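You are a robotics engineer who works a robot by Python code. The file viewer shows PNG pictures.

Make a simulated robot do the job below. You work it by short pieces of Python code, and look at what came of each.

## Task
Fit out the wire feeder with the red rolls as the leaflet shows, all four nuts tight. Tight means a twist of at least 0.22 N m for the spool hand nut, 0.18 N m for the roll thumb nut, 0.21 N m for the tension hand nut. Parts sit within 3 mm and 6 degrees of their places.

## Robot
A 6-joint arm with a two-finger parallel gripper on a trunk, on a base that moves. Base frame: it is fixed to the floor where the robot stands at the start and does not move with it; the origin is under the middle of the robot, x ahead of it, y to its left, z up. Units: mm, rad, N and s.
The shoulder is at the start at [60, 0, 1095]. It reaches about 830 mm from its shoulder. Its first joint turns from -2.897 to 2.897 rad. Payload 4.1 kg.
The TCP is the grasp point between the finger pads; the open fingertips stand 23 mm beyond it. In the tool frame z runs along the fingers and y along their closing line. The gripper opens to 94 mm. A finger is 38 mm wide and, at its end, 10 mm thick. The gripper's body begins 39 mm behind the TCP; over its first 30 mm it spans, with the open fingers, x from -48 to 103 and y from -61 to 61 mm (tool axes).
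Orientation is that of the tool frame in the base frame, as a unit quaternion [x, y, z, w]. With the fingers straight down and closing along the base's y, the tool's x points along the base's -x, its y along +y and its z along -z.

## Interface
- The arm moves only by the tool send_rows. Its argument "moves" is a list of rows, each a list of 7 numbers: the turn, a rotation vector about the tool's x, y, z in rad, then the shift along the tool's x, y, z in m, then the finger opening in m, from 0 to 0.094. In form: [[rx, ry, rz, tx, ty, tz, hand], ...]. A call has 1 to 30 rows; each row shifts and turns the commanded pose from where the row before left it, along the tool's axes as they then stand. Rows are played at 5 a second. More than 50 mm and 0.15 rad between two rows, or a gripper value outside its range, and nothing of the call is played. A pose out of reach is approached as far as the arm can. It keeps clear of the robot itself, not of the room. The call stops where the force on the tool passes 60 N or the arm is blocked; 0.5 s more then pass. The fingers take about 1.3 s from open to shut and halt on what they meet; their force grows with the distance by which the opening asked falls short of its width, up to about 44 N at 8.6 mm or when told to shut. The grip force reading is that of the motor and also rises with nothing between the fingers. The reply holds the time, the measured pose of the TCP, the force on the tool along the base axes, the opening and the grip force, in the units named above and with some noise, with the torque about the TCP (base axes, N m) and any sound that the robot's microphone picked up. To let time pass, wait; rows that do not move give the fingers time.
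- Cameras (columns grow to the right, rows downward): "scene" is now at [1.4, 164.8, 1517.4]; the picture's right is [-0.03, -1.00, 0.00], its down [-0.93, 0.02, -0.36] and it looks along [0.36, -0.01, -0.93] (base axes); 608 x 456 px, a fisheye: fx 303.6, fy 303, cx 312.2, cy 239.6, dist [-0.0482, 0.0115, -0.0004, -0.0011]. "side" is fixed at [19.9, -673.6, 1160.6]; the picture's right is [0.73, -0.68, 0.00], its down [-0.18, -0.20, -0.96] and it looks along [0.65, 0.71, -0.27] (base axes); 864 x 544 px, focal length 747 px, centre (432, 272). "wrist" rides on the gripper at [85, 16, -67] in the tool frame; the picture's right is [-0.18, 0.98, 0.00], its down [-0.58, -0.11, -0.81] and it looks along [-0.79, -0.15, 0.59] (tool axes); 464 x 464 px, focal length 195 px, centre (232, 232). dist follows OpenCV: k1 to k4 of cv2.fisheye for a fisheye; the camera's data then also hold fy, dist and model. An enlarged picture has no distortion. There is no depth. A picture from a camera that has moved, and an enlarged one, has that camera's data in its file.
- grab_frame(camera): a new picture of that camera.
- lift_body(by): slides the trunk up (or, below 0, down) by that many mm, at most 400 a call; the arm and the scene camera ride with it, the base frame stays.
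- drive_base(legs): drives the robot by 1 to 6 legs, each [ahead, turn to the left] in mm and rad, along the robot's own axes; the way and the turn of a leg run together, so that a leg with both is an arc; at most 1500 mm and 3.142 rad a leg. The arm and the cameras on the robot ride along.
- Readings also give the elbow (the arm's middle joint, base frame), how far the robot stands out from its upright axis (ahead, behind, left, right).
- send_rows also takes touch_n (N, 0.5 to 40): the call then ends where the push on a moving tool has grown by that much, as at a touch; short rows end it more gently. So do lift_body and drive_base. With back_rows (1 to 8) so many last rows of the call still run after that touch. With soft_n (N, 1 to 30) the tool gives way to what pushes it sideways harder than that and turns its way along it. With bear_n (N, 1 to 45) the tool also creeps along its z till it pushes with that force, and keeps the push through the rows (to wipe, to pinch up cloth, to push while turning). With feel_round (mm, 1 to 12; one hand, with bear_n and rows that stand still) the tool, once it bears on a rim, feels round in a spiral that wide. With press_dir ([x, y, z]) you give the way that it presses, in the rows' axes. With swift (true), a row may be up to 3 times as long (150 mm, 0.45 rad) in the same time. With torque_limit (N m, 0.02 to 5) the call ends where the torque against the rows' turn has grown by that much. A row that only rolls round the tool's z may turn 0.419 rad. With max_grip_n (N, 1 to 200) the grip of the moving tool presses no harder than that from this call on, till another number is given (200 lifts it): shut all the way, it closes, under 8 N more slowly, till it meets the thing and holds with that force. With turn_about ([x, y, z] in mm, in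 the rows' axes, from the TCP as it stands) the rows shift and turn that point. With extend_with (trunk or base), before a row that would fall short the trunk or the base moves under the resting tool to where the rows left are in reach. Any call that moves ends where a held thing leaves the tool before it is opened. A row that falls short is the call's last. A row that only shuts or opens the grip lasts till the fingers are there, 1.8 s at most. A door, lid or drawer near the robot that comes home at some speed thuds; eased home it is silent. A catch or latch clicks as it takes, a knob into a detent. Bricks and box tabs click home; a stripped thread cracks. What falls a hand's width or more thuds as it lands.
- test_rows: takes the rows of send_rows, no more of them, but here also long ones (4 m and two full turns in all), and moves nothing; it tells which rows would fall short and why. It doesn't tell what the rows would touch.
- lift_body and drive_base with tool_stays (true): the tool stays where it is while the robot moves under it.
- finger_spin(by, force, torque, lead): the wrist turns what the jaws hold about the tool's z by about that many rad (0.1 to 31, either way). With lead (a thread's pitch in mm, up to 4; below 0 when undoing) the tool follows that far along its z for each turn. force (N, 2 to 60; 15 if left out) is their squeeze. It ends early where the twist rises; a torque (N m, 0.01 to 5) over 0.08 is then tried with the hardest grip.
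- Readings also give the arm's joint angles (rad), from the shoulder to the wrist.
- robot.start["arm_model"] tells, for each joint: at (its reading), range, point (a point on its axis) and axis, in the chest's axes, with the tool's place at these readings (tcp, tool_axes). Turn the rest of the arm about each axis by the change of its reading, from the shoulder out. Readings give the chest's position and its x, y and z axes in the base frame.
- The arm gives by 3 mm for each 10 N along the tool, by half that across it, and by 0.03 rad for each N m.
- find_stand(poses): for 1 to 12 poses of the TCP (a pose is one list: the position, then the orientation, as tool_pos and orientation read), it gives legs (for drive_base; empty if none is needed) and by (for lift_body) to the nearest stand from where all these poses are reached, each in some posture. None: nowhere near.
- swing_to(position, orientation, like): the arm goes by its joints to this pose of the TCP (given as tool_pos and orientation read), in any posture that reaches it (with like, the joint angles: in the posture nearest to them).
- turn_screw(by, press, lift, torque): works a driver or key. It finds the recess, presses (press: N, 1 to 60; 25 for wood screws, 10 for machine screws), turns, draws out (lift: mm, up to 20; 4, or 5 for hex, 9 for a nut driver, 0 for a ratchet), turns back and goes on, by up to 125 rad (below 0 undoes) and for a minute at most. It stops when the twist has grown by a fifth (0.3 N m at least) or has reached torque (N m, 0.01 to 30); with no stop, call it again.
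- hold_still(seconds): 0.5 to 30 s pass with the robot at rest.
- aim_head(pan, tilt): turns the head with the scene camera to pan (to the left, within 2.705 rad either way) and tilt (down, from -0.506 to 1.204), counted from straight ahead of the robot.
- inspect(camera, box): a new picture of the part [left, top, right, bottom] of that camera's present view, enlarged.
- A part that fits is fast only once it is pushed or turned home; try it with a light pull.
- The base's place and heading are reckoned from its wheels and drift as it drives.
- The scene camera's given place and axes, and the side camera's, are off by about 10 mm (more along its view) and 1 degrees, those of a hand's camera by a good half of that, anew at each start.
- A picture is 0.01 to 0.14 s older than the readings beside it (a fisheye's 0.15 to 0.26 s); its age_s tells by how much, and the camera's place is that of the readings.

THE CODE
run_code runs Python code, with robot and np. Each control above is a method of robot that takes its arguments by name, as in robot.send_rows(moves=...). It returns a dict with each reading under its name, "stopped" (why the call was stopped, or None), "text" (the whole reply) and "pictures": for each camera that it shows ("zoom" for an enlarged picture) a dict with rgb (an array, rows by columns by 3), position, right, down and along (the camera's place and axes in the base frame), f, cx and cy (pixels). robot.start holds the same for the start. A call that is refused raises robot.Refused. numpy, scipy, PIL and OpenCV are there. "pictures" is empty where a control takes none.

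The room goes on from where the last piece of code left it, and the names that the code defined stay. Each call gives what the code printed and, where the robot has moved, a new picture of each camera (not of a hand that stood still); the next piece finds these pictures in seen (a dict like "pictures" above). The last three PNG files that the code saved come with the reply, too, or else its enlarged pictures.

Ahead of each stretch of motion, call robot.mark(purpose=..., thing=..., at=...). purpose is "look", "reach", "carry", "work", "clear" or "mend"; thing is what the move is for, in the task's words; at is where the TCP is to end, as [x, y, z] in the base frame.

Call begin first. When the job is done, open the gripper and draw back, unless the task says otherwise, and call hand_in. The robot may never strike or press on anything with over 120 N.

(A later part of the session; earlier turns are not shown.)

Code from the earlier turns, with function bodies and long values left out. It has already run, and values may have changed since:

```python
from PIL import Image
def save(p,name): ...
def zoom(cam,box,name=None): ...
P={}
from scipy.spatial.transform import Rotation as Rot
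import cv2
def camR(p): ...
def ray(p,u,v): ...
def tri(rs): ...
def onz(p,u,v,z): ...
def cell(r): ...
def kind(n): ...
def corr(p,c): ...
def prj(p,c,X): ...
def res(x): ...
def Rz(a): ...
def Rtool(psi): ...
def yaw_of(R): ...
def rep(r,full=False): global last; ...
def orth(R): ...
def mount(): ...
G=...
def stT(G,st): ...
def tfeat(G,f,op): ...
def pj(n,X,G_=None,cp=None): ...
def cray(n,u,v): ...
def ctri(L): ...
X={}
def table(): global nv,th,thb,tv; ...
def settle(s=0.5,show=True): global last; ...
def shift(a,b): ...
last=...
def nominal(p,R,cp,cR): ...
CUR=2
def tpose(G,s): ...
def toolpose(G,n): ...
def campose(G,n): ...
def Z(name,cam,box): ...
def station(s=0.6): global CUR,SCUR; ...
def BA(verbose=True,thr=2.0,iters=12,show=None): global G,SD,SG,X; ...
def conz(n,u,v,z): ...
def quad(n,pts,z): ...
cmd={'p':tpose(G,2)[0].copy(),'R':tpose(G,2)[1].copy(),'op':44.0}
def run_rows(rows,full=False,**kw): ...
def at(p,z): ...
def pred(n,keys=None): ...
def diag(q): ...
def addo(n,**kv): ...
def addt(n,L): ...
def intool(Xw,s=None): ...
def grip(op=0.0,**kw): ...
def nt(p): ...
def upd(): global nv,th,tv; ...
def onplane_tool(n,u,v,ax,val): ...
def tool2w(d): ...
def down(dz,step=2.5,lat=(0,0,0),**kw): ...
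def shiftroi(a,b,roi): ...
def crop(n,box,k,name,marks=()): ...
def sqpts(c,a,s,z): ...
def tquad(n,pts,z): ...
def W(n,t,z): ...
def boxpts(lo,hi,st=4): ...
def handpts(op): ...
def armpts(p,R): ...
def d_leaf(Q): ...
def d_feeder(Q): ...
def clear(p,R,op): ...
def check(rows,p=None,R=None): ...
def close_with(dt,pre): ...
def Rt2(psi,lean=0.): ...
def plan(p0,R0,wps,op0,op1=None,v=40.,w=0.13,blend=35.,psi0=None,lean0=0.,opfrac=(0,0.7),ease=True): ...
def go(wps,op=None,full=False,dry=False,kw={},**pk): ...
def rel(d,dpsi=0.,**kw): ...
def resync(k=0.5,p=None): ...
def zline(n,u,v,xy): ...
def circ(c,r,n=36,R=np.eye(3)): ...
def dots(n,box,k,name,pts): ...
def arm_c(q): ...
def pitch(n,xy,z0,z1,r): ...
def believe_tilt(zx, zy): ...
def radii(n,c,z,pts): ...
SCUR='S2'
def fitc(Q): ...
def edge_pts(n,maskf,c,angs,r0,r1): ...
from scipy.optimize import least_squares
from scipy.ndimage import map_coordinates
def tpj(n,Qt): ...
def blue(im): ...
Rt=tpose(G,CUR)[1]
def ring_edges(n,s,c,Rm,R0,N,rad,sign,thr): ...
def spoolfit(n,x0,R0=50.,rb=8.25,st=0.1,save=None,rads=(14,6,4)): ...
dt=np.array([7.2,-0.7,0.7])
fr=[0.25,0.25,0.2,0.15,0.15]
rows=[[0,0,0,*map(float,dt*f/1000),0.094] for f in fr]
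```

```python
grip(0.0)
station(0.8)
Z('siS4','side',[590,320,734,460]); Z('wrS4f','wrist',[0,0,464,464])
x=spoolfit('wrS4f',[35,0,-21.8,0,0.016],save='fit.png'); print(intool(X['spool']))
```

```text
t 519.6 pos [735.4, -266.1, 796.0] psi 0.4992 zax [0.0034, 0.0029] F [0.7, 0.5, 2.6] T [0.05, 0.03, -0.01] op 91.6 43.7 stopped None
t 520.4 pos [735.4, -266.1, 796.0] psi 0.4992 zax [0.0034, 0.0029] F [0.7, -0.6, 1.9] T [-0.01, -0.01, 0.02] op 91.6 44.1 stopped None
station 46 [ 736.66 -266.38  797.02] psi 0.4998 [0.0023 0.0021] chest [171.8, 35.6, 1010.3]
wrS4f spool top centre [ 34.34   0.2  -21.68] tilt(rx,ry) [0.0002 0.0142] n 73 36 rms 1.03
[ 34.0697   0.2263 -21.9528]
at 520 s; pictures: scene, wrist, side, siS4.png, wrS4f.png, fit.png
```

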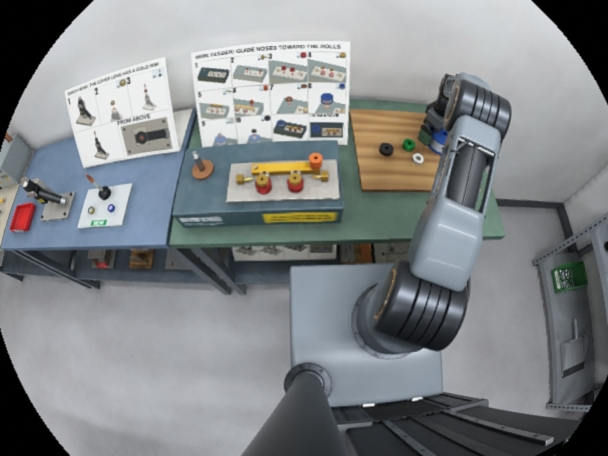

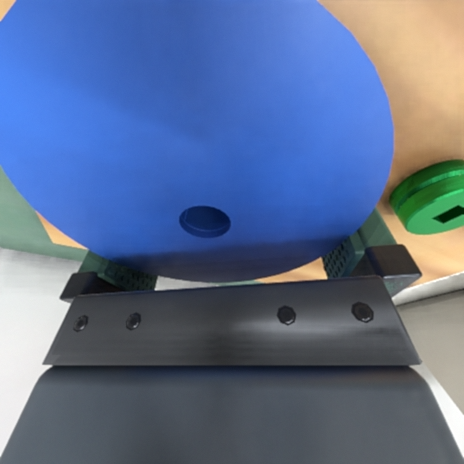

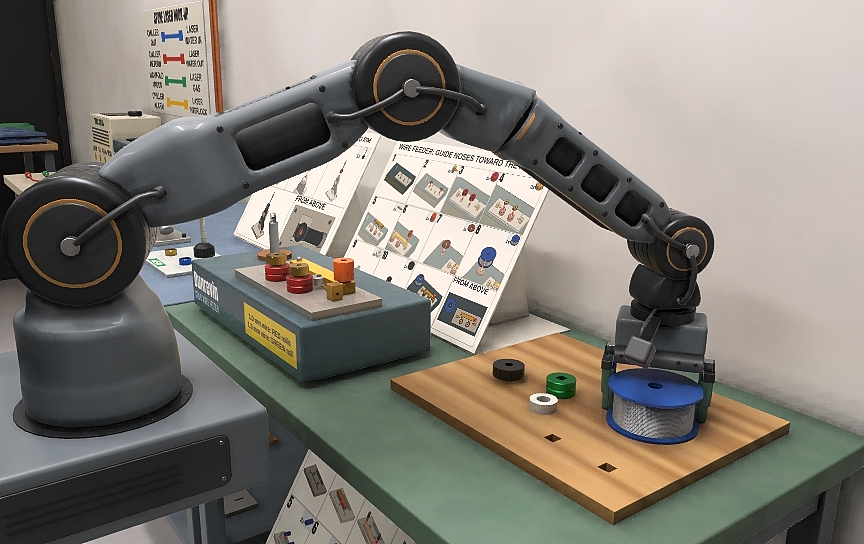

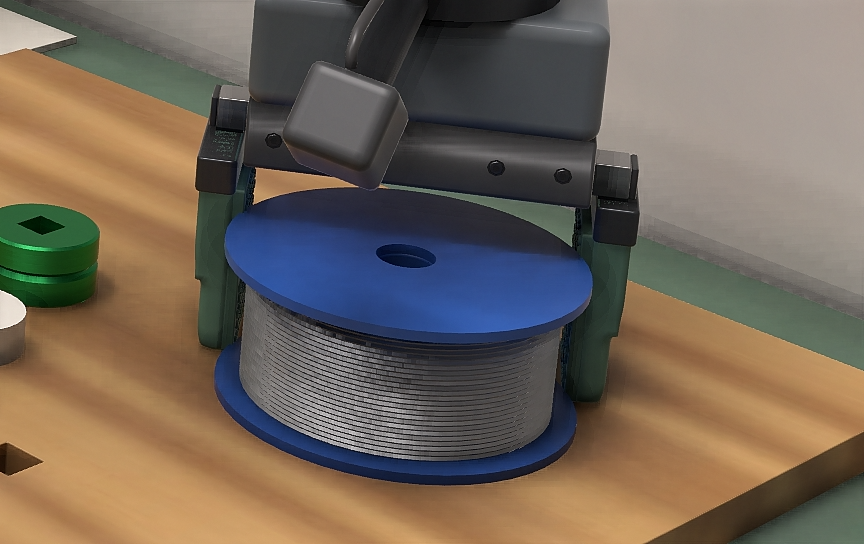

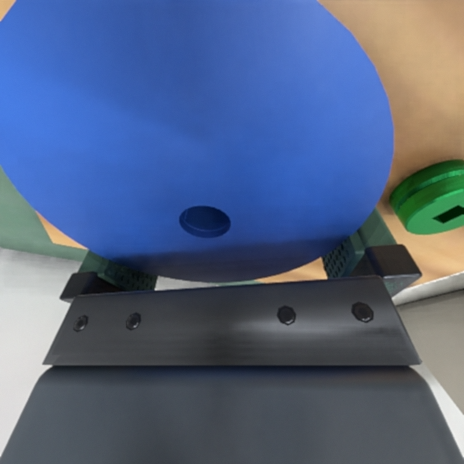

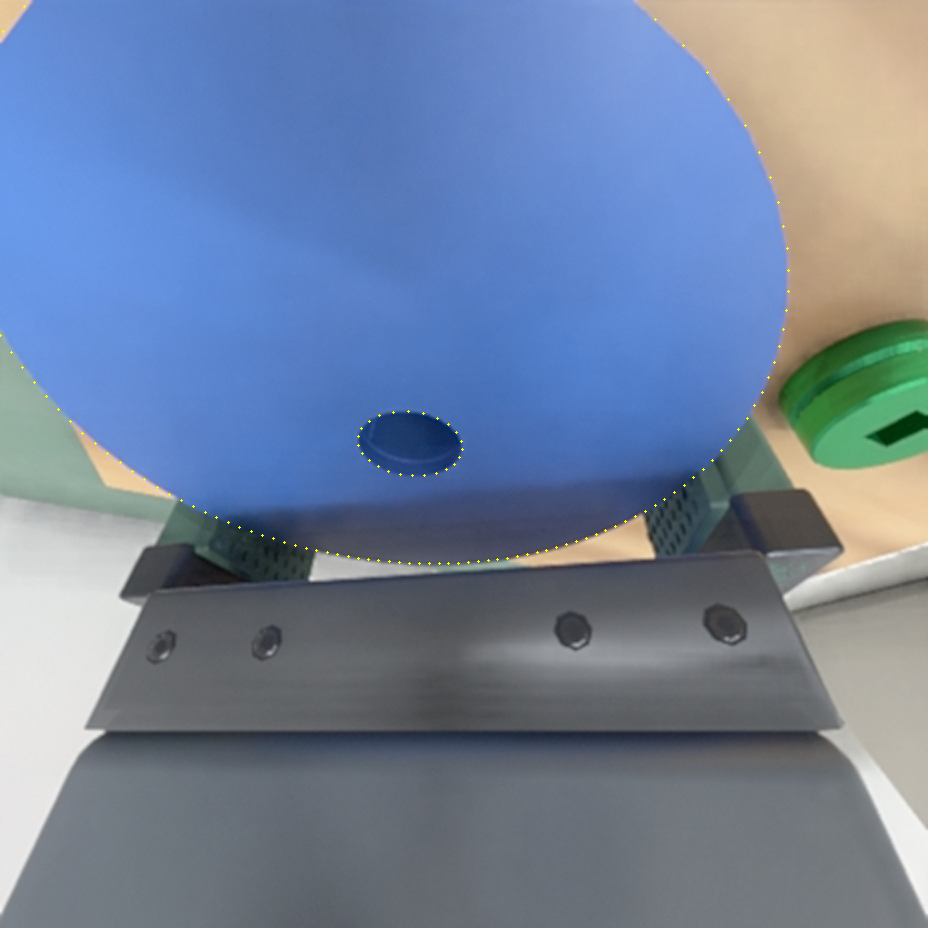

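```python
robot.mark(purpose='carry',thing='blue spool',at=[660,424,877])
r=down(-9,step=2.25)
station(1.0)
Z('siS5','side',[590,320,734,460]); Z('wrS5f','wrist',[0,0,464,464])
x=spoolfit('wrS5f',[34.5,0,-21.5,0,0.016],save='fit.png')
```

```text
t 521.5 pos [737.2, -266.2, 801.3] psi 0.4972 zax [0.0087, 0.0063] F [0.3, -0.8, -11.1] T [0.14, -0.28, 0.02] op 91.6 44.1 stopped None
t 522.5 pos [737.5, -266.0, 801.3] psi 0.4992 zax [0.0068, 0.0059] F [-0.5, -0.2, -9.8] T [0.19, -0.32, -0.04] op 91.6 44.2 stopped None
station 47 [ 737.52 -266.38  801.36] psi 0.4992 [0.0067 0.0059] chest [171.6, 34.6, 1009.4]
wrS5f spool top centre [ 34.35   0.22 -21.68] tilt(rx,ry) [0.0009 0.0135] n 70 36 rms 1.13
at 523 s; pictures: scene, wrist, side, siS5.png, wrS5f.png, fit.png
```

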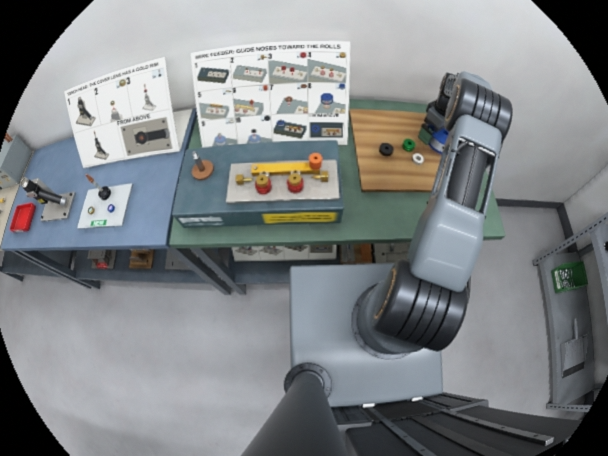

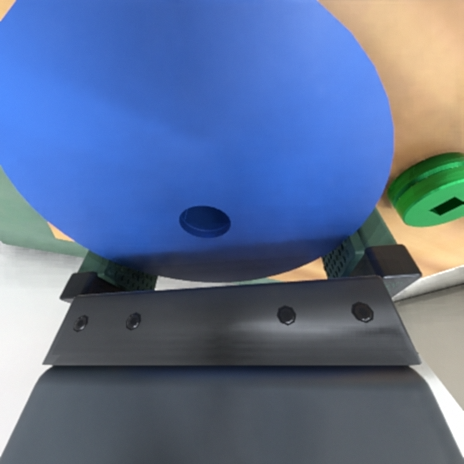

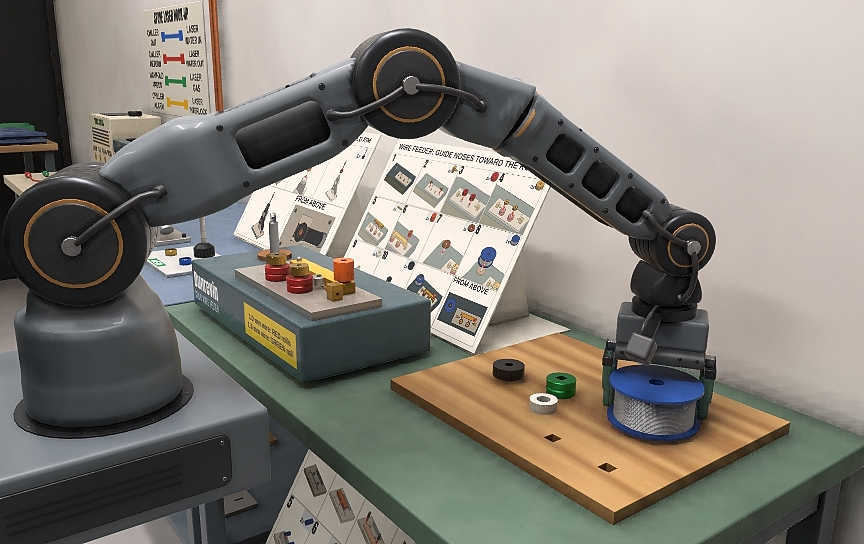

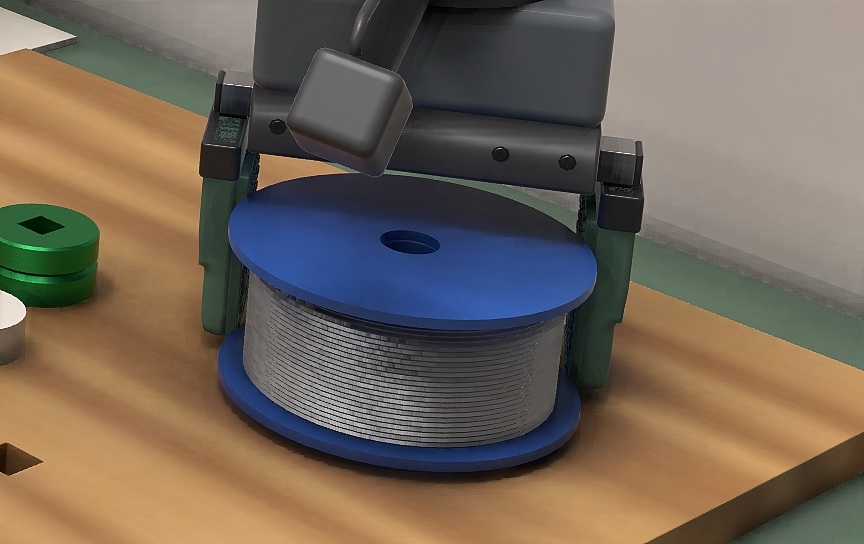

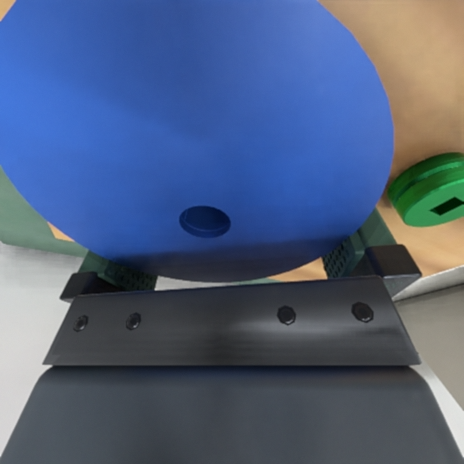

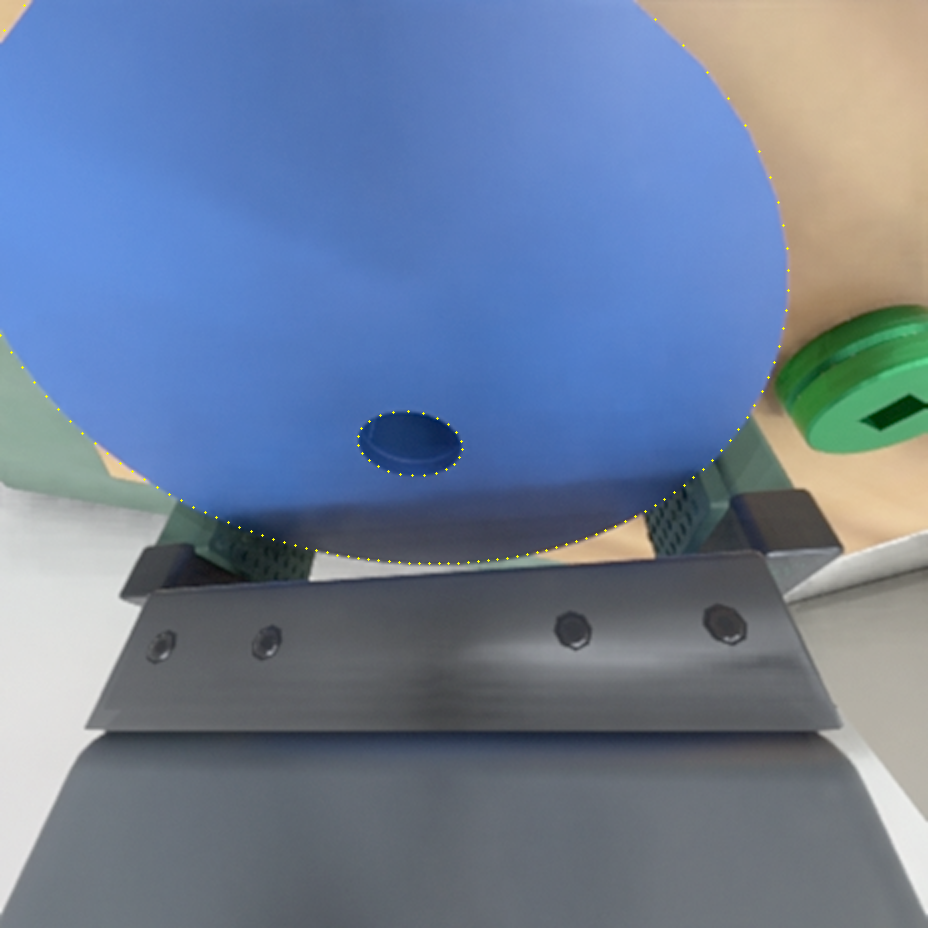

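```python
psi=1.05; xt=Rtool(psi)[:,0]; yt=Rtool(psi)[:,1]
pe=at(X['spin_top'],957.5)-34.35*xt-0.2*yt + np.array([-0.8,-0.5,0])
n0,t0,_=nt(cmd['p']); print(n0,t0,nt(pe))
# command a slight counter-lean, as the load bends the wrist by about 0.006 rad
believe_tilt(0.006*np.cos(0.5),0.006*np.sin(0.5))
wps=[(W(n0-12,t0+15,885),0.52),(W(690,10,962),0.68),(W(632,330,968),0.97),(pe,psi)]
rows=go(wps,op=0,dry=True,v=31,blend=70)
p=cmd['p'].copy();R=cmd['R'].copy()
for r_ in rows:
    p=p+R@np.array(r_[3:6])*1000; R=R@Rot.from_rotvec(r_[:3]).as_matrix(); print(nt(p+R@np.array([34.3,0,23.4+3.5])).round(0),end=' ')
```

```text
766.7 -173.66 [606.08 500.27 957.5 ]
27 {'body': (109.3, 12), 'box': (111.2, 10), 'cam': (163.5, 26), 'fing': (88.5, 26), 'flange': (148.0, 11), 'joint': (168.5, 9), 'link': (142.1, 9)}
every row is in reach
[ 737. -192.  788.] [ 734. -188.  810.] [ 729. -179.  839.] [ 721. -160.  861.] [ 712. -137.  877.] [ 702. -112.  890.] [693. -86. 901.] [683. -61. 913.] [675. -34. 923.] [667.  -6. 930.] [661.  23. 934.] [655.  52. 936.] [651.  81. 937.] [646. 110. 937.] [641. 140. 938.] [637. 169. 939.] [632. 199. 939.] [627. 228. 940.] [623. 257. 940.] [618. 287. 940.] [614. 317. 939.] [610. 346. 938.] [606. 376. 936.] [601. 406. 934.] [597. 436. 933.] [594. 458. 931.] [593. 469. 931.]
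at 523 s; pictures: scene, wrist, side
```

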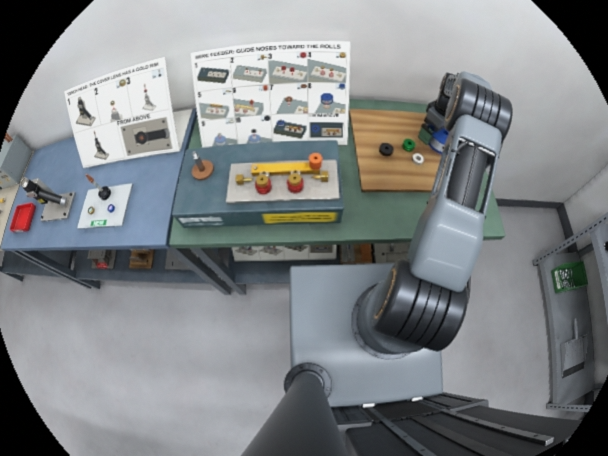

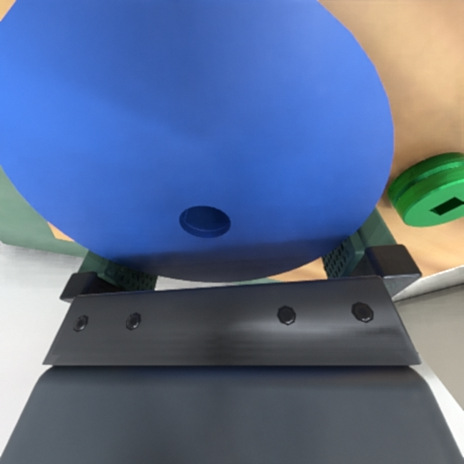

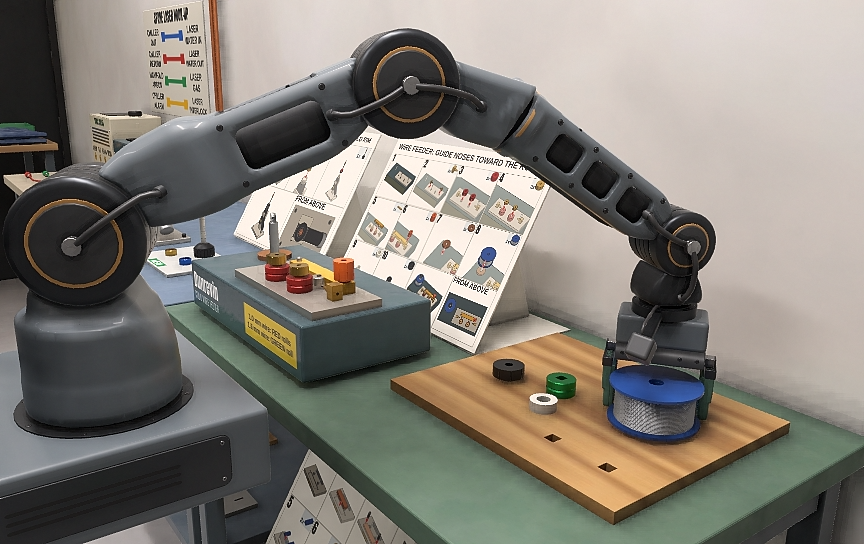

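```python
go(wps,op=0,v=31,blend=70)
station(0.8)
Z('siS6','side',[205,150,349,270]); Z('wrS6f','wrist',[0,0,464,464]); Z('scS6','scene',[150,110,240,200])
x=spoolfit('wrS6f',[34.5,0,-21.5,0,0.016])
print(intool(X['spin_top']),intool(X['spin_bot']))
for n in ['siS6','wrS6f','scS6']: pred(n,['spin_top','pl_FL','pl_BL','nut1','nut2','pin_top'])
```

```text
t 529.1 pos [661.3, 423.6, 955.5] psi 1.0517 zax [-0.0104, -0.006] F [0.4, -0.3, -9.9] T [0.34, -0.18, 0.01] op 91.6 43.9 stopped None
t 529.9 pos [661.5, 423.3, 955.8] psi 1.0517 zax [-0.0104, -0.006] F [-0.5, 0.4, -9.7] T [0.29, -0.17, 0.01] op 91.6 44.5 stopped None
station 48 [661.81 423.57 955.68] psi 1.0515 [-0.0096 -0.0062] chest [171.1, 34.5, 1009.3]
wrS6f spool top centre [ 34.3    0.15 -21.61] tilt(rx,ry) [-0.0016  0.0025] n 56 36 rms 0.98
[34.9569  0.7467 35.7066] [ 34.196    0.3504 110.4476]
siS6 spin_top (413.4,286.8); pl_FL (240.2,540.8); pl_BL (525.7,497.0); nut1 (431.0,474.2); nut2 (531.4,521.4); pin_top (532.7,486.9); ('rs', 1, -2) (516.3,49.7); ('rs', 1, -1) (466.3,50.3); ('rs', 1, 1) (343.3,51.9); ('rs', 1, 2) (292.1,52.6); ('pc', 1, -1) (541.7,241.2); ('pc', 1, 1) (281.3,247.9); ('pc', -1, -1) (535.0,225.0); ('pc', -1, 1) (281.8,231.3)
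wrS6f spin_top (216.3,131.4)
scS6 spin_top (338.9,325.1); pl_FL (538.0,601.4); pl_BL (556.0,403.7); ('rs', 1, -2) (284.6,91.5); ('rs', 1, -1) (259.9,124.2); ('rs', 1, 1) (197.5,207.1); ('rs', 1, 2) (170.8,242.5); ('fs', 1, 1) (121.9,303.7); ('fs', -1, 1) (75.9,288.3); ('pc', 1, -1) (350.7,211.2); ('pc', 1, 1) (233.9,377.6); ('pc', -1, -1) (274.8,187.2); ('pc', -1, 1) (154.9,350.8)
at 530 s; pictures: scene, wrist, side, siS6.png, wrS6f.png, scS6.png
```

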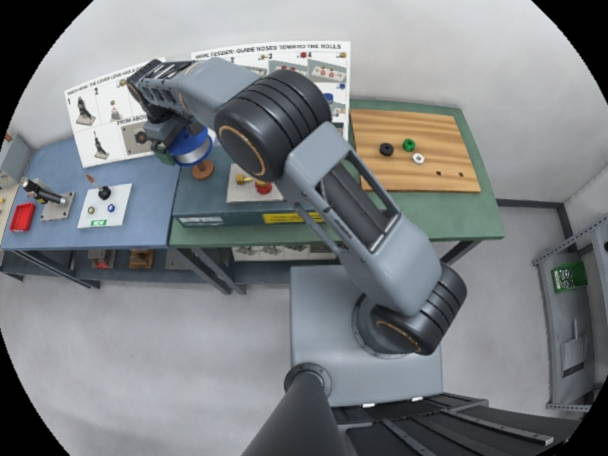

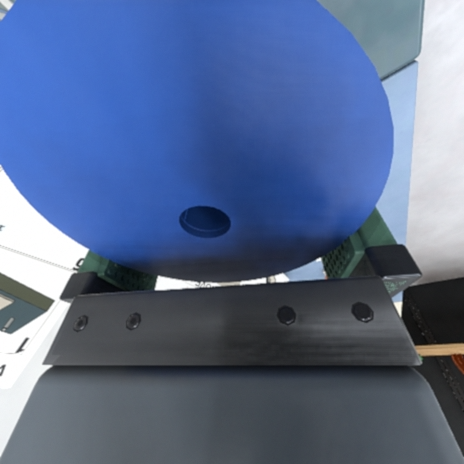

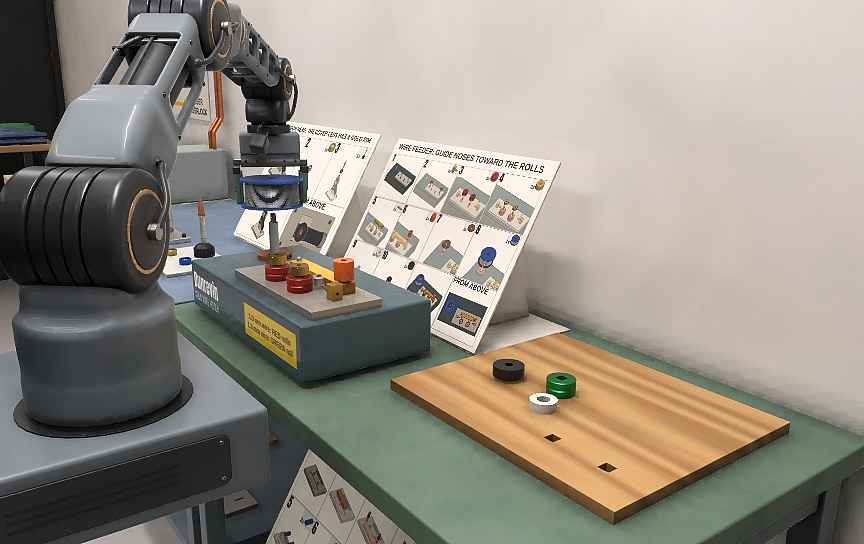

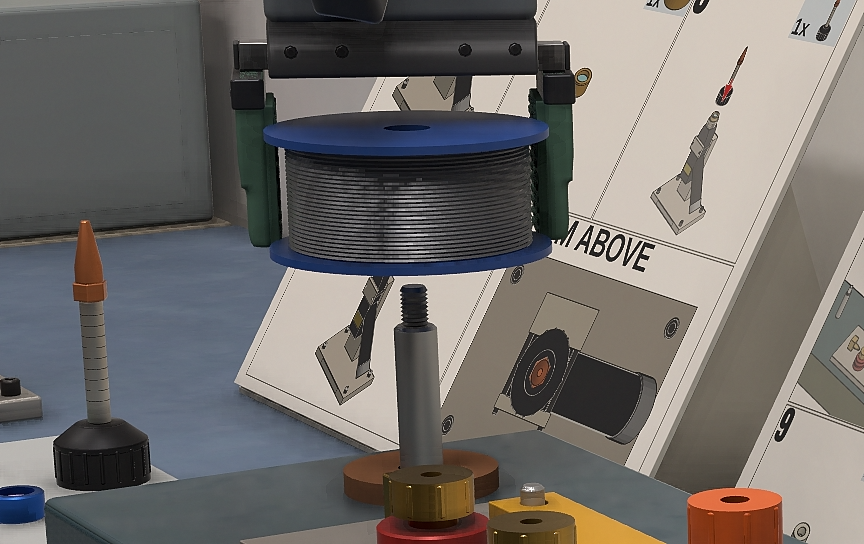

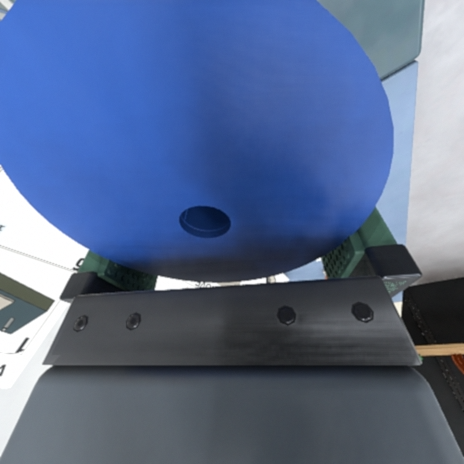

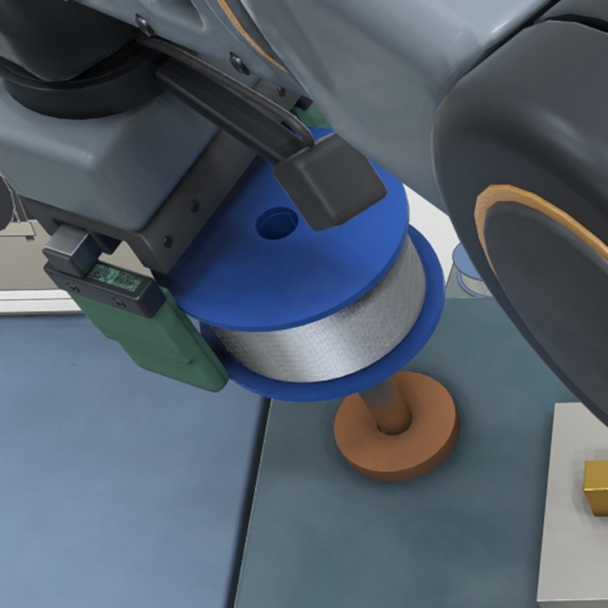

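```python
print(SCUR,[k for k in G if k[0]=='S'])
Z('scS6b','scene',[160,125,205,170]); Z('siS6b','side',[228,165,318,222])
for n in ['scS6b','siS6b']: pred(n,['spin_top'])
p,R=tpose(G,CUR)
for n in ['scS6b','siS6b']: print(n,'bore',tpj(n,np.array([[34.33,0.2,-21.68]])))
```

```text
S2 ['S1', 'S2']
scS6b spin_top (439.2,375.5); ('rs', 1, -2) (355.8,16.8); ('rs', 1, -1) (317.9,67.1); ('rs', 1, 1) (222.1,194.2); ('rs', 1, 2) (181.1,248.6); ('fs', 1, 1) (106.1,342.5); ('fs', -1, 1) (35.5,318.9); ('pc', 1, -1) (457.3,200.5); ('pc', 1, 1) (278.0,456.0); ('pc', -1, -1) (340.8,163.8); ('pc', -1, 1) (156.7,415.0)
siS6b spin_top (431.0,460.5); ('pc', 1, -1) (701.1,364.6); ('pc', 1, 1) (152.9,378.8); ('pc', -1, -1) (687.0,330.4); ('pc', -1, 1) (153.9,343.7)
scS6b bore [[347.1746 220.4679]]
siS6b bore [[420.1623 127.0371]]
at 530 s; pictures: scS6b.png, siS6b.png
```

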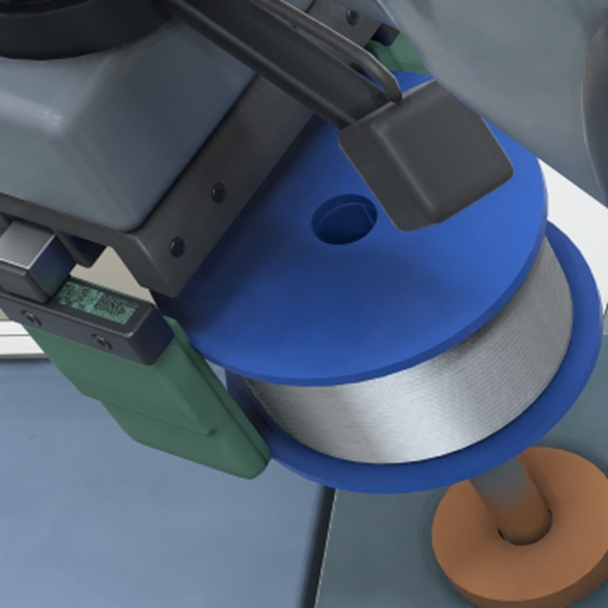

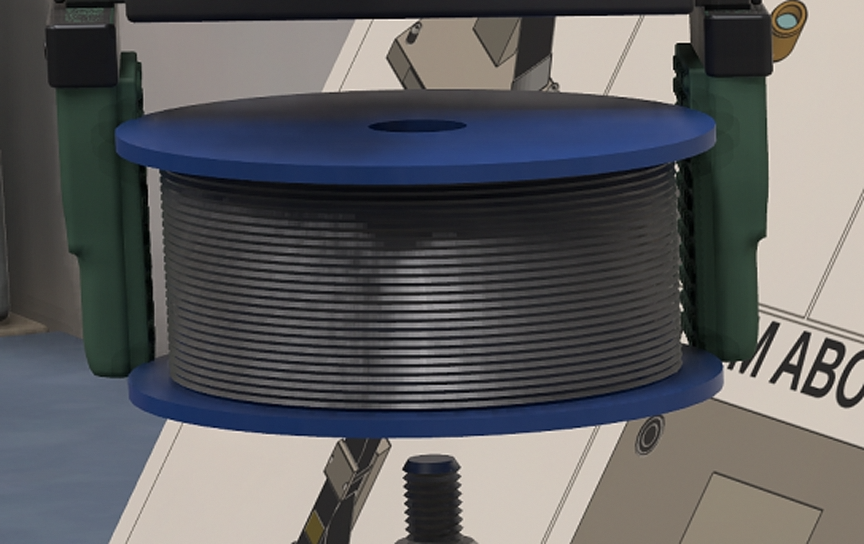

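```python
addt('siS6',[(('rs',1,-2),515.8,49.2),(('rs',1,-1),465,50),(('rs',1,1),342.5,51.5),(('rs',1,2),291,52.3)])
addt('scS6b',[(('rs',1,1),218,193),(('rs',1,2),177,247),(('fs',1,1),102,342.5),(('fs',-1,1),32,319)])
addo('scS6',pl_BL=(555,403),pl_FL=(537.5,601))
addo('siS6b',spin_top=(431.3,460))
BA(show=['T48','S2'],thr=3.2); upd()
print(intool(X['spin_top']),intool(X['spin_bot']))
B=ctri([('scS6b',343.5,219.5),('siS6b',417,126)]); print(B, intool(B[0]))
p,R=tpose(G,CUR); print(p+R@np.array([34.33,0.2,-21.68]),p+R@np.array([34.33,0.2,23.3]))
dots('scS6',(300,330,500,500),4,'ov.png',np.vstack([circ(at(X['spin_top'],854.1),28),circ(at(X['spin_top'],854.1),7.8,16)]))
```

```text
it 3 rms 0.5560894674521342 389
S2 [0.0345, 0.0584, -0.0706, 0.0001, -0.0, -0.0] +- [0.3914, 0.3935, 0.3121, 0.0004, 0.0004, 0.0004]
T48 [0.0833, 0.5361, 0.076, -0.0004, 0.0001, 0.0002] +- [0.405, 0.3869, 0.2315, 0.0011, 0.0012, 0.0012]
cam in tool [ 80.49  18.25 -60.69]
th -0.1204 tool [663.63 425.61 955.76] psi 1.0541 zax [-0.0097 -0.0066] cmd [661.73 423.91 957.5 ] 1.0500
[35.7276  0.4799 35.7424] [ 34.9371   0.0903 110.4737]
(array([646.56  , 396.0205, 977.8746]), [np.float64(0.12025750175488435), np.float64(0.12025750175500909)]) [ 34.3904   0.334  -21.7572]
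[646.7056 396.0063 977.7961] [646.2694 395.7099 932.8192]
at 530 s; pictures: ov.png
```

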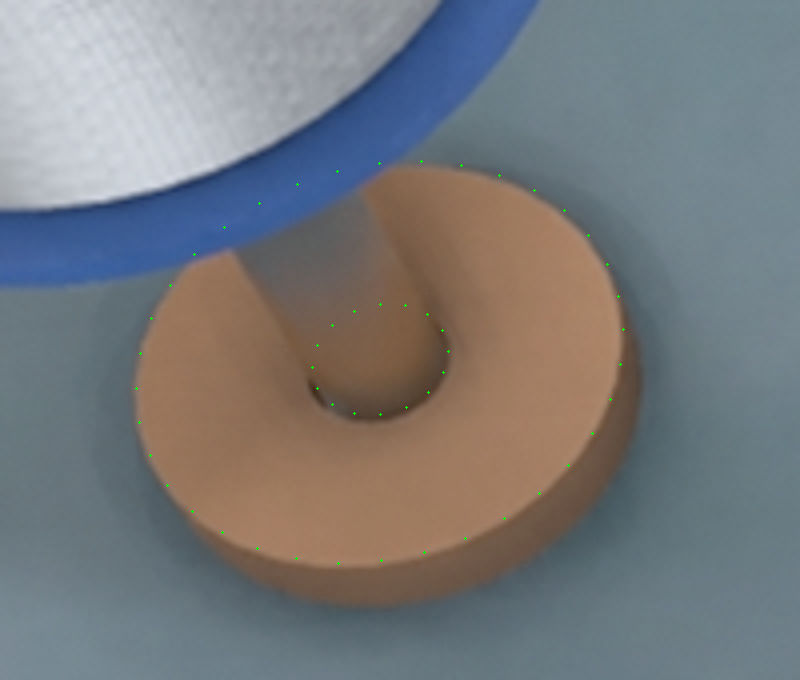

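```python
believe_tilt(-0.0105,-0.008)
d=np.array([-1.3,-1.2,-21.5])
go([(cmd['p']+d*[1,1,0.45],1.05),(cmd['p']+d,1.05)],v=5,blend=3,kw=dict(touch_n=6))
station(0.8)
Z('siS7','side',[228,175,318,232]); Z('wrS7f','wrist',[0,0,464,464]); Z('scS7','scene',[165,130,210,175]);  Z('siS7b','side',[205,150,349,270])
x=spoolfit('wrS7f',[34.5,0,-21.5,0,0.016])
print(intool(X['spin_top']),intool(X['spin_bot']))
for n in ['siS7','siS7b','scS7']: pred(n,['spin_top']); print(tpj(n,np.array([[34.33,0.2,-21.68]])))
Image.fromarray(np.asarray(P['siS7']['rgb']).astype(np.uint8)).save('siS7.png')
```

```text
t 531.6 pos [658.7, 422.7, 931.9] psi 1.0472 zax [0.0007, 0.0027] F [0.9, 0.1, -11.3] T [0.31, -0.2, -0.01] op 91.6 43.9 stopped None
time: 531.6
tool_pos: [658.7, 422.7, 931.9]
orientation: [-0.5, 0.866, 0.001, 0.001]
wrist_force: [0.9, 0.1, -11.3]
ft_torque: [0.31, -0.2, -0.01]
opening: 91.6
grip_force: 43.9
joint angles: [-0.867, 0.824, 0.0, 1.105, 0.002, 1.21, -0.302]
elbow: [416.8, 200.6, 1192.6]
joints allow a turn about the tool's z of: [3.316, -2.618]
trunk travel left (down, up): [-440.0, 150.0]
robot x, y, heading: [169.7, 34.0, -0.126]
stands out: [500.0, 259.0, 498.0, 268.0]
chest position: [171.2, 34.6, 1009.3]
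chest axes: [[0.9923, -0.1236, -0.0006], [0.1236, 0.9923, -0.0007], [0.0007, 0.0006, 1.0]]
head pan, tilt: [-0.024, 1.201]
t 532.4 pos [658.6, 422.8, 932.2] psi 1.0472 zax [0.0007, 0.0027] F [0.5, 1.1, -10.3] T [0.28, -0.15, 0.0] op 91.6 44.1 stopped None
station 49 [659.74 423.21 933.25] psi 1.0464 [0.001  0.0021] chest [171.1, 34.5, 1009.3]
wrS7f spool top centre [ 34.31   0.17 -21.66] tilt(rx,ry) [0.0012 0.0008] n 56 36 rms 0.95
[34.275  -0.9488 12.7736] [34.4451 -0.9676 87.5099]
siS7 spin_top (431.0,364.9); ('rs', 1, -1) (536.1,1.3); ('rs', 1, 1) (277.9,6.9); ('rs', 1, 2) (170.5,9.2); ('pc', 1, -1) (696.5,396.6); ('pc', 1, 1) (150.4,415.1); ('pc', -1, -1) (683.5,356.5); ('pc', -1, 1) (152.4,373.9)
[[414.8036 166.6044]]
siS7b spin_top (413.4,286.7); ('rs', 1, -2) (513.2,112.9); ('rs', 1, -1) (463.3,114.0); ('rs', 1, 1) (340.7,116.6); ('rs', 1, 2) (289.7,117.7); ('pc', 1, -1) (539.5,301.7); ('pc', 1, 1) (280.1,310.5); ('pc', -1, -1) (533.4,282.7); ('pc', -1, 1) (281.1,290.9)
[[405.7284 192.4866]]
scS7 spin_top (384.9,324.4); ('rs', 1, -2) (341.2,44.6); ('rs', 1, -1) (304.8,94.1); ('rs', 1, 1) (213.1,219.3); ('rs', 1, 2) (174.0,272.7); ('fs', 1, 1) (100.0,361.2); ('fs', -1, 1) (31.4,337.1); ('pc', 1, -1) (433.3,212.3); ('pc', 1, 1) (260.6,463.4); ('pc', -1, -1) (319.8,174.4); ('pc', -1, 1) (142.5,421.6)
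[[331.1365 240.1744]]
at 532 s; pictures: scene, wrist, side, scS7.png, siS7b.png, siS7.png
```

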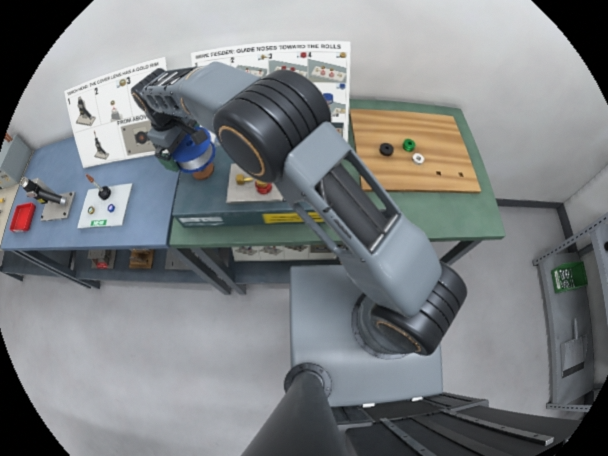

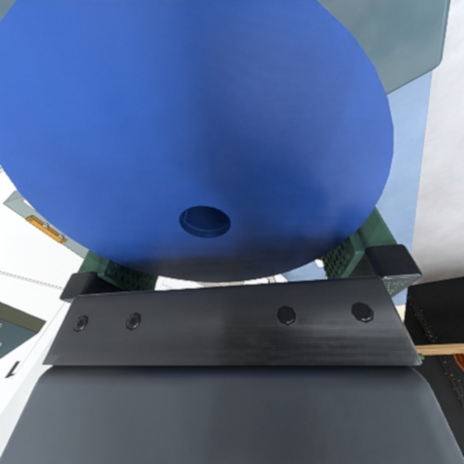

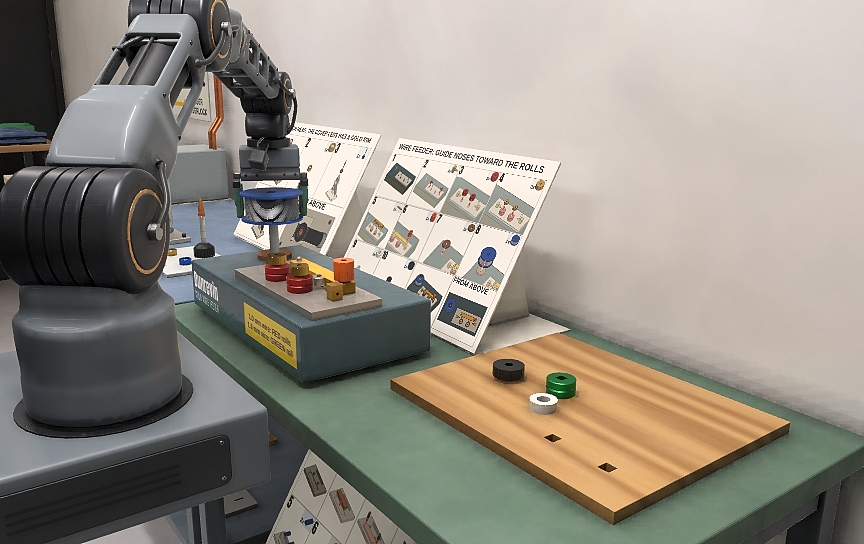

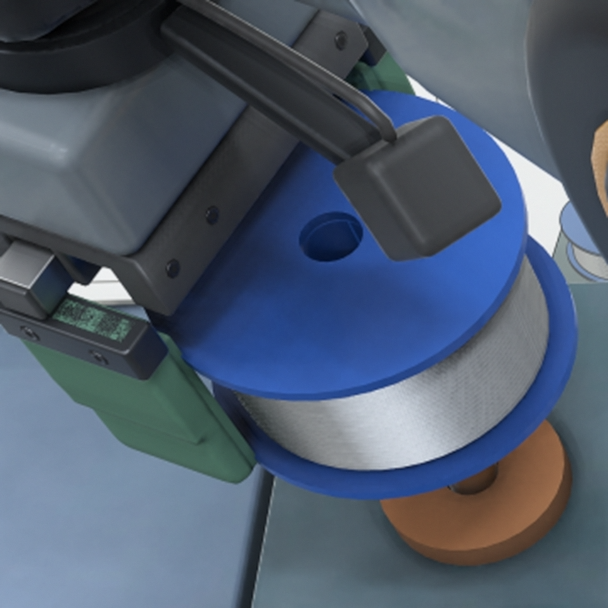

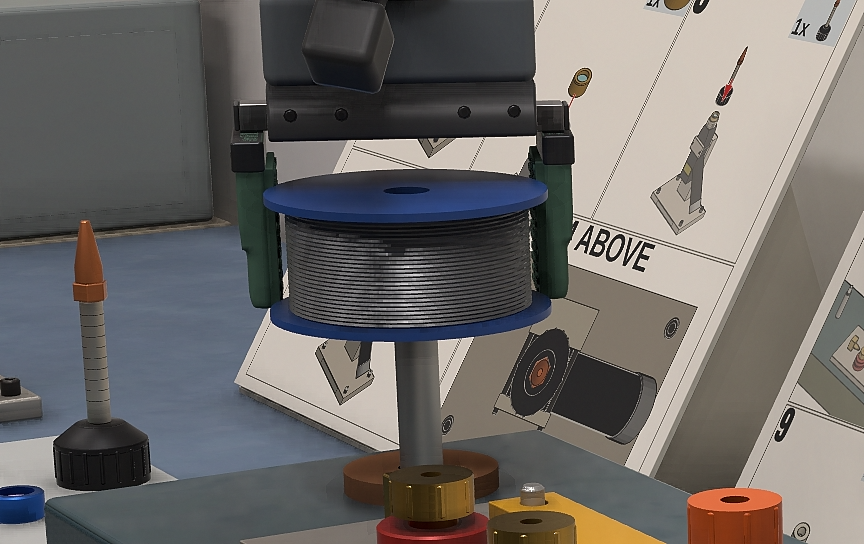

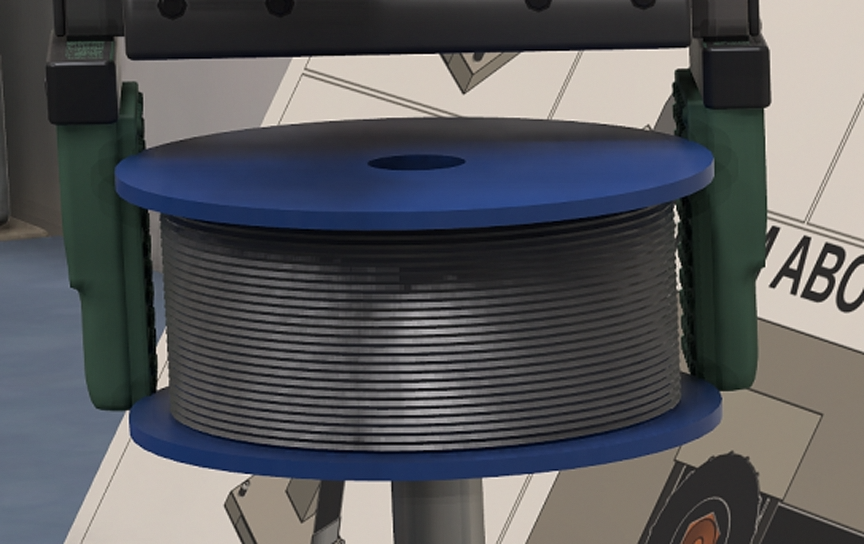

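```python
addt('siS7b',[(('rs',1,-2),514,111.3),(('rs',1,-1),464,112),(('rs',1,1),341.3,114.5),(('rs',1,2),290.2,115.7)])
addt('scS7',[(('rs',1,1),212,215),(('rs',1,2),173,268),(('rs',1,-2),341,41),(('fs',1,1),98,357),(('fs',-1,1),29,333.5)])
BA(show=['T49'],thr=3.2); upd()
print(intool(X['spin_top']),intool(X['spin_bot']))
B=ctri([('scS7',331,236.5),('siS7',416.3,162)]); print(B, intool(B[0]))
p,R=tpose(G,CUR); b=p+R@np.array([34.33,0.2,23.3]); print(b, X['spin_top']-b, last['wrist_force'])
```

```text
it 3 rms 0.5577696894846437 398
T49 [0.2713, -0.0496, 0.69, 0.0006, 0.0006, -0.0005] +- [0.3516, 0.3364, 0.2233, 0.0011, 0.0011, 0.0011]
cam in tool [ 80.49  18.25 -60.69]
th -0.1203 tool [661.8  424.65 933.94] psi 1.0483 zax [0.0004 0.0027] cmd [660.43 422.71 936.  ] 1.0500
[34.4721 -0.6325 13.5095] [34.6547 -0.713  88.2307]
(array([644.3252, 394.6538, 955.6497]), [np.float64(0.05990746503533415), np.float64(0.05990746503523205)]) [ 34.6609   0.1931 -21.7987]
[644.5003 395.0648 910.552 ] [ 0.6471 -0.5649  9.7893] [0.5, 1.1, -10.3]
at 532 s; pictures: none, as the robot has not moved
```

```python
def slide(dzs,lat=(0,0,0),fl=(0.6,0.4),op=0.0,**kw):
    R=cmd['R']; lat=np.array(lat,float); rows=[]
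    for i,dz in enumerate(dzs):
        f=fl[i] if i<len(fl) else 0; rows.append([0,0,0,*map(float,R.T@(np.array([0,0,-dz])+lat*f)/1000),op/1000])
    r=run_rows(rows,**kw); cmd['p']=cmd['p']+lat+[0,0,-sum(dzs)]; return r
r=slide([1.2,1.3,1.5,1.5,2,2,3,4,5,5,5,5,5,4,3,2.5,2,1.5,1.5,1.5,1.5,1.0],lat=(0.9,-0.55,0),touch_n=6)
print(r['text'][:300])
station(0.6)
Z('siS8','side',[205,170,349,290]); Z('wrS8f','wrist',[0,0,464,464]); Z('scS8','scene',[160,125,230,195])
x=spoolfit('wrS8f',[34.5,0,-21.5,0,0.016])
```

```text
t 537.6 pos [660.2, 422.7, 876.6] psi 1.0455 zax [0.0007, 0.0027] F [0.4, -0.2, -8.1] T [0.24, -0.21, 0.05] op 91.6 44.0 stopped stopped in row 22: the force on the tool changed by as much as was asked; the commanded pose now lies on the row's line, as far along as the tool got
time: 537.6
tool_pos: [660.2, 422.7, 876.6]
orientation: [-0.499, 0.866, 0.001, 0.001]
wrist_force: [0.4, -0.2, -8.1]
ft_torque: [0.24, -0.21, 0.05]
opening: 91.6
grip_force: 44.0
joint angles: [-0.867, 0.899, 0.0, 1.148, 0.0, 1.093, -0.304]
elbow: [424.5, 207.4, 1173.8]
joints allow a turn about the tool's z of: [3.316, -2.618]
trunk travel left (down, up): [-440.0, 150.0]
robot x, y, heading: [169.7, 34.0, -0.126]
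stands out: [500.0, 259.0, 499.0, 268.0]
chest position: [171.0, 34.4, 1009.3]
chest axes: [[0.9923, -0.1236, -0.0004], [0.1236, 0.9923, -0.0006], [0.0005, 0.0005, 1.0]]
head pan, tilt: [-0.024, 1.201]
stopped in row 22: the force on the tool changed by as much as was asked; the commanded pose now lies on the row's line, as far along as the tool got
time: 537.6
tool_pos: [660.2, 422.7, 876.6]
orientation: [-0.499, 0.866, 0.001, 0.001]
wrist_force: [0.4, -0.2, -8.1]
ft_torque: [0.24, -0.21, 0.05]
opening: 91.6
grip_force: 44.0
joint angles: [-0.867, 0.899, 0.0, 1.148, 0.0, 1.093, -0.304]
elbow: [424.5, 207.4, 1173.8]
joints allow a turn about th
t 538.2 pos [660.2, 422.7, 876.6] psi 1.0455 zax [0.0007, 0.0027] F [0.6, -0.1, -7.8] T [0.26, -0.17, 0.01] op 91.6 43.8 stopped None
station 50 [660.17 422.86 876.98] psi 1.0456 [0.0013 0.0014] chest [171.0, 34.4, 1009.3]
wrS8f spool top centre [ 34.32   0.19 -21.68] tilt(rx,ry) [-0.0007 -0.0046] n 57 25 rms 1.3
at 538 s; pictures: scene, wrist, side, siS8.png, wrS8f.png, scS8.png
```

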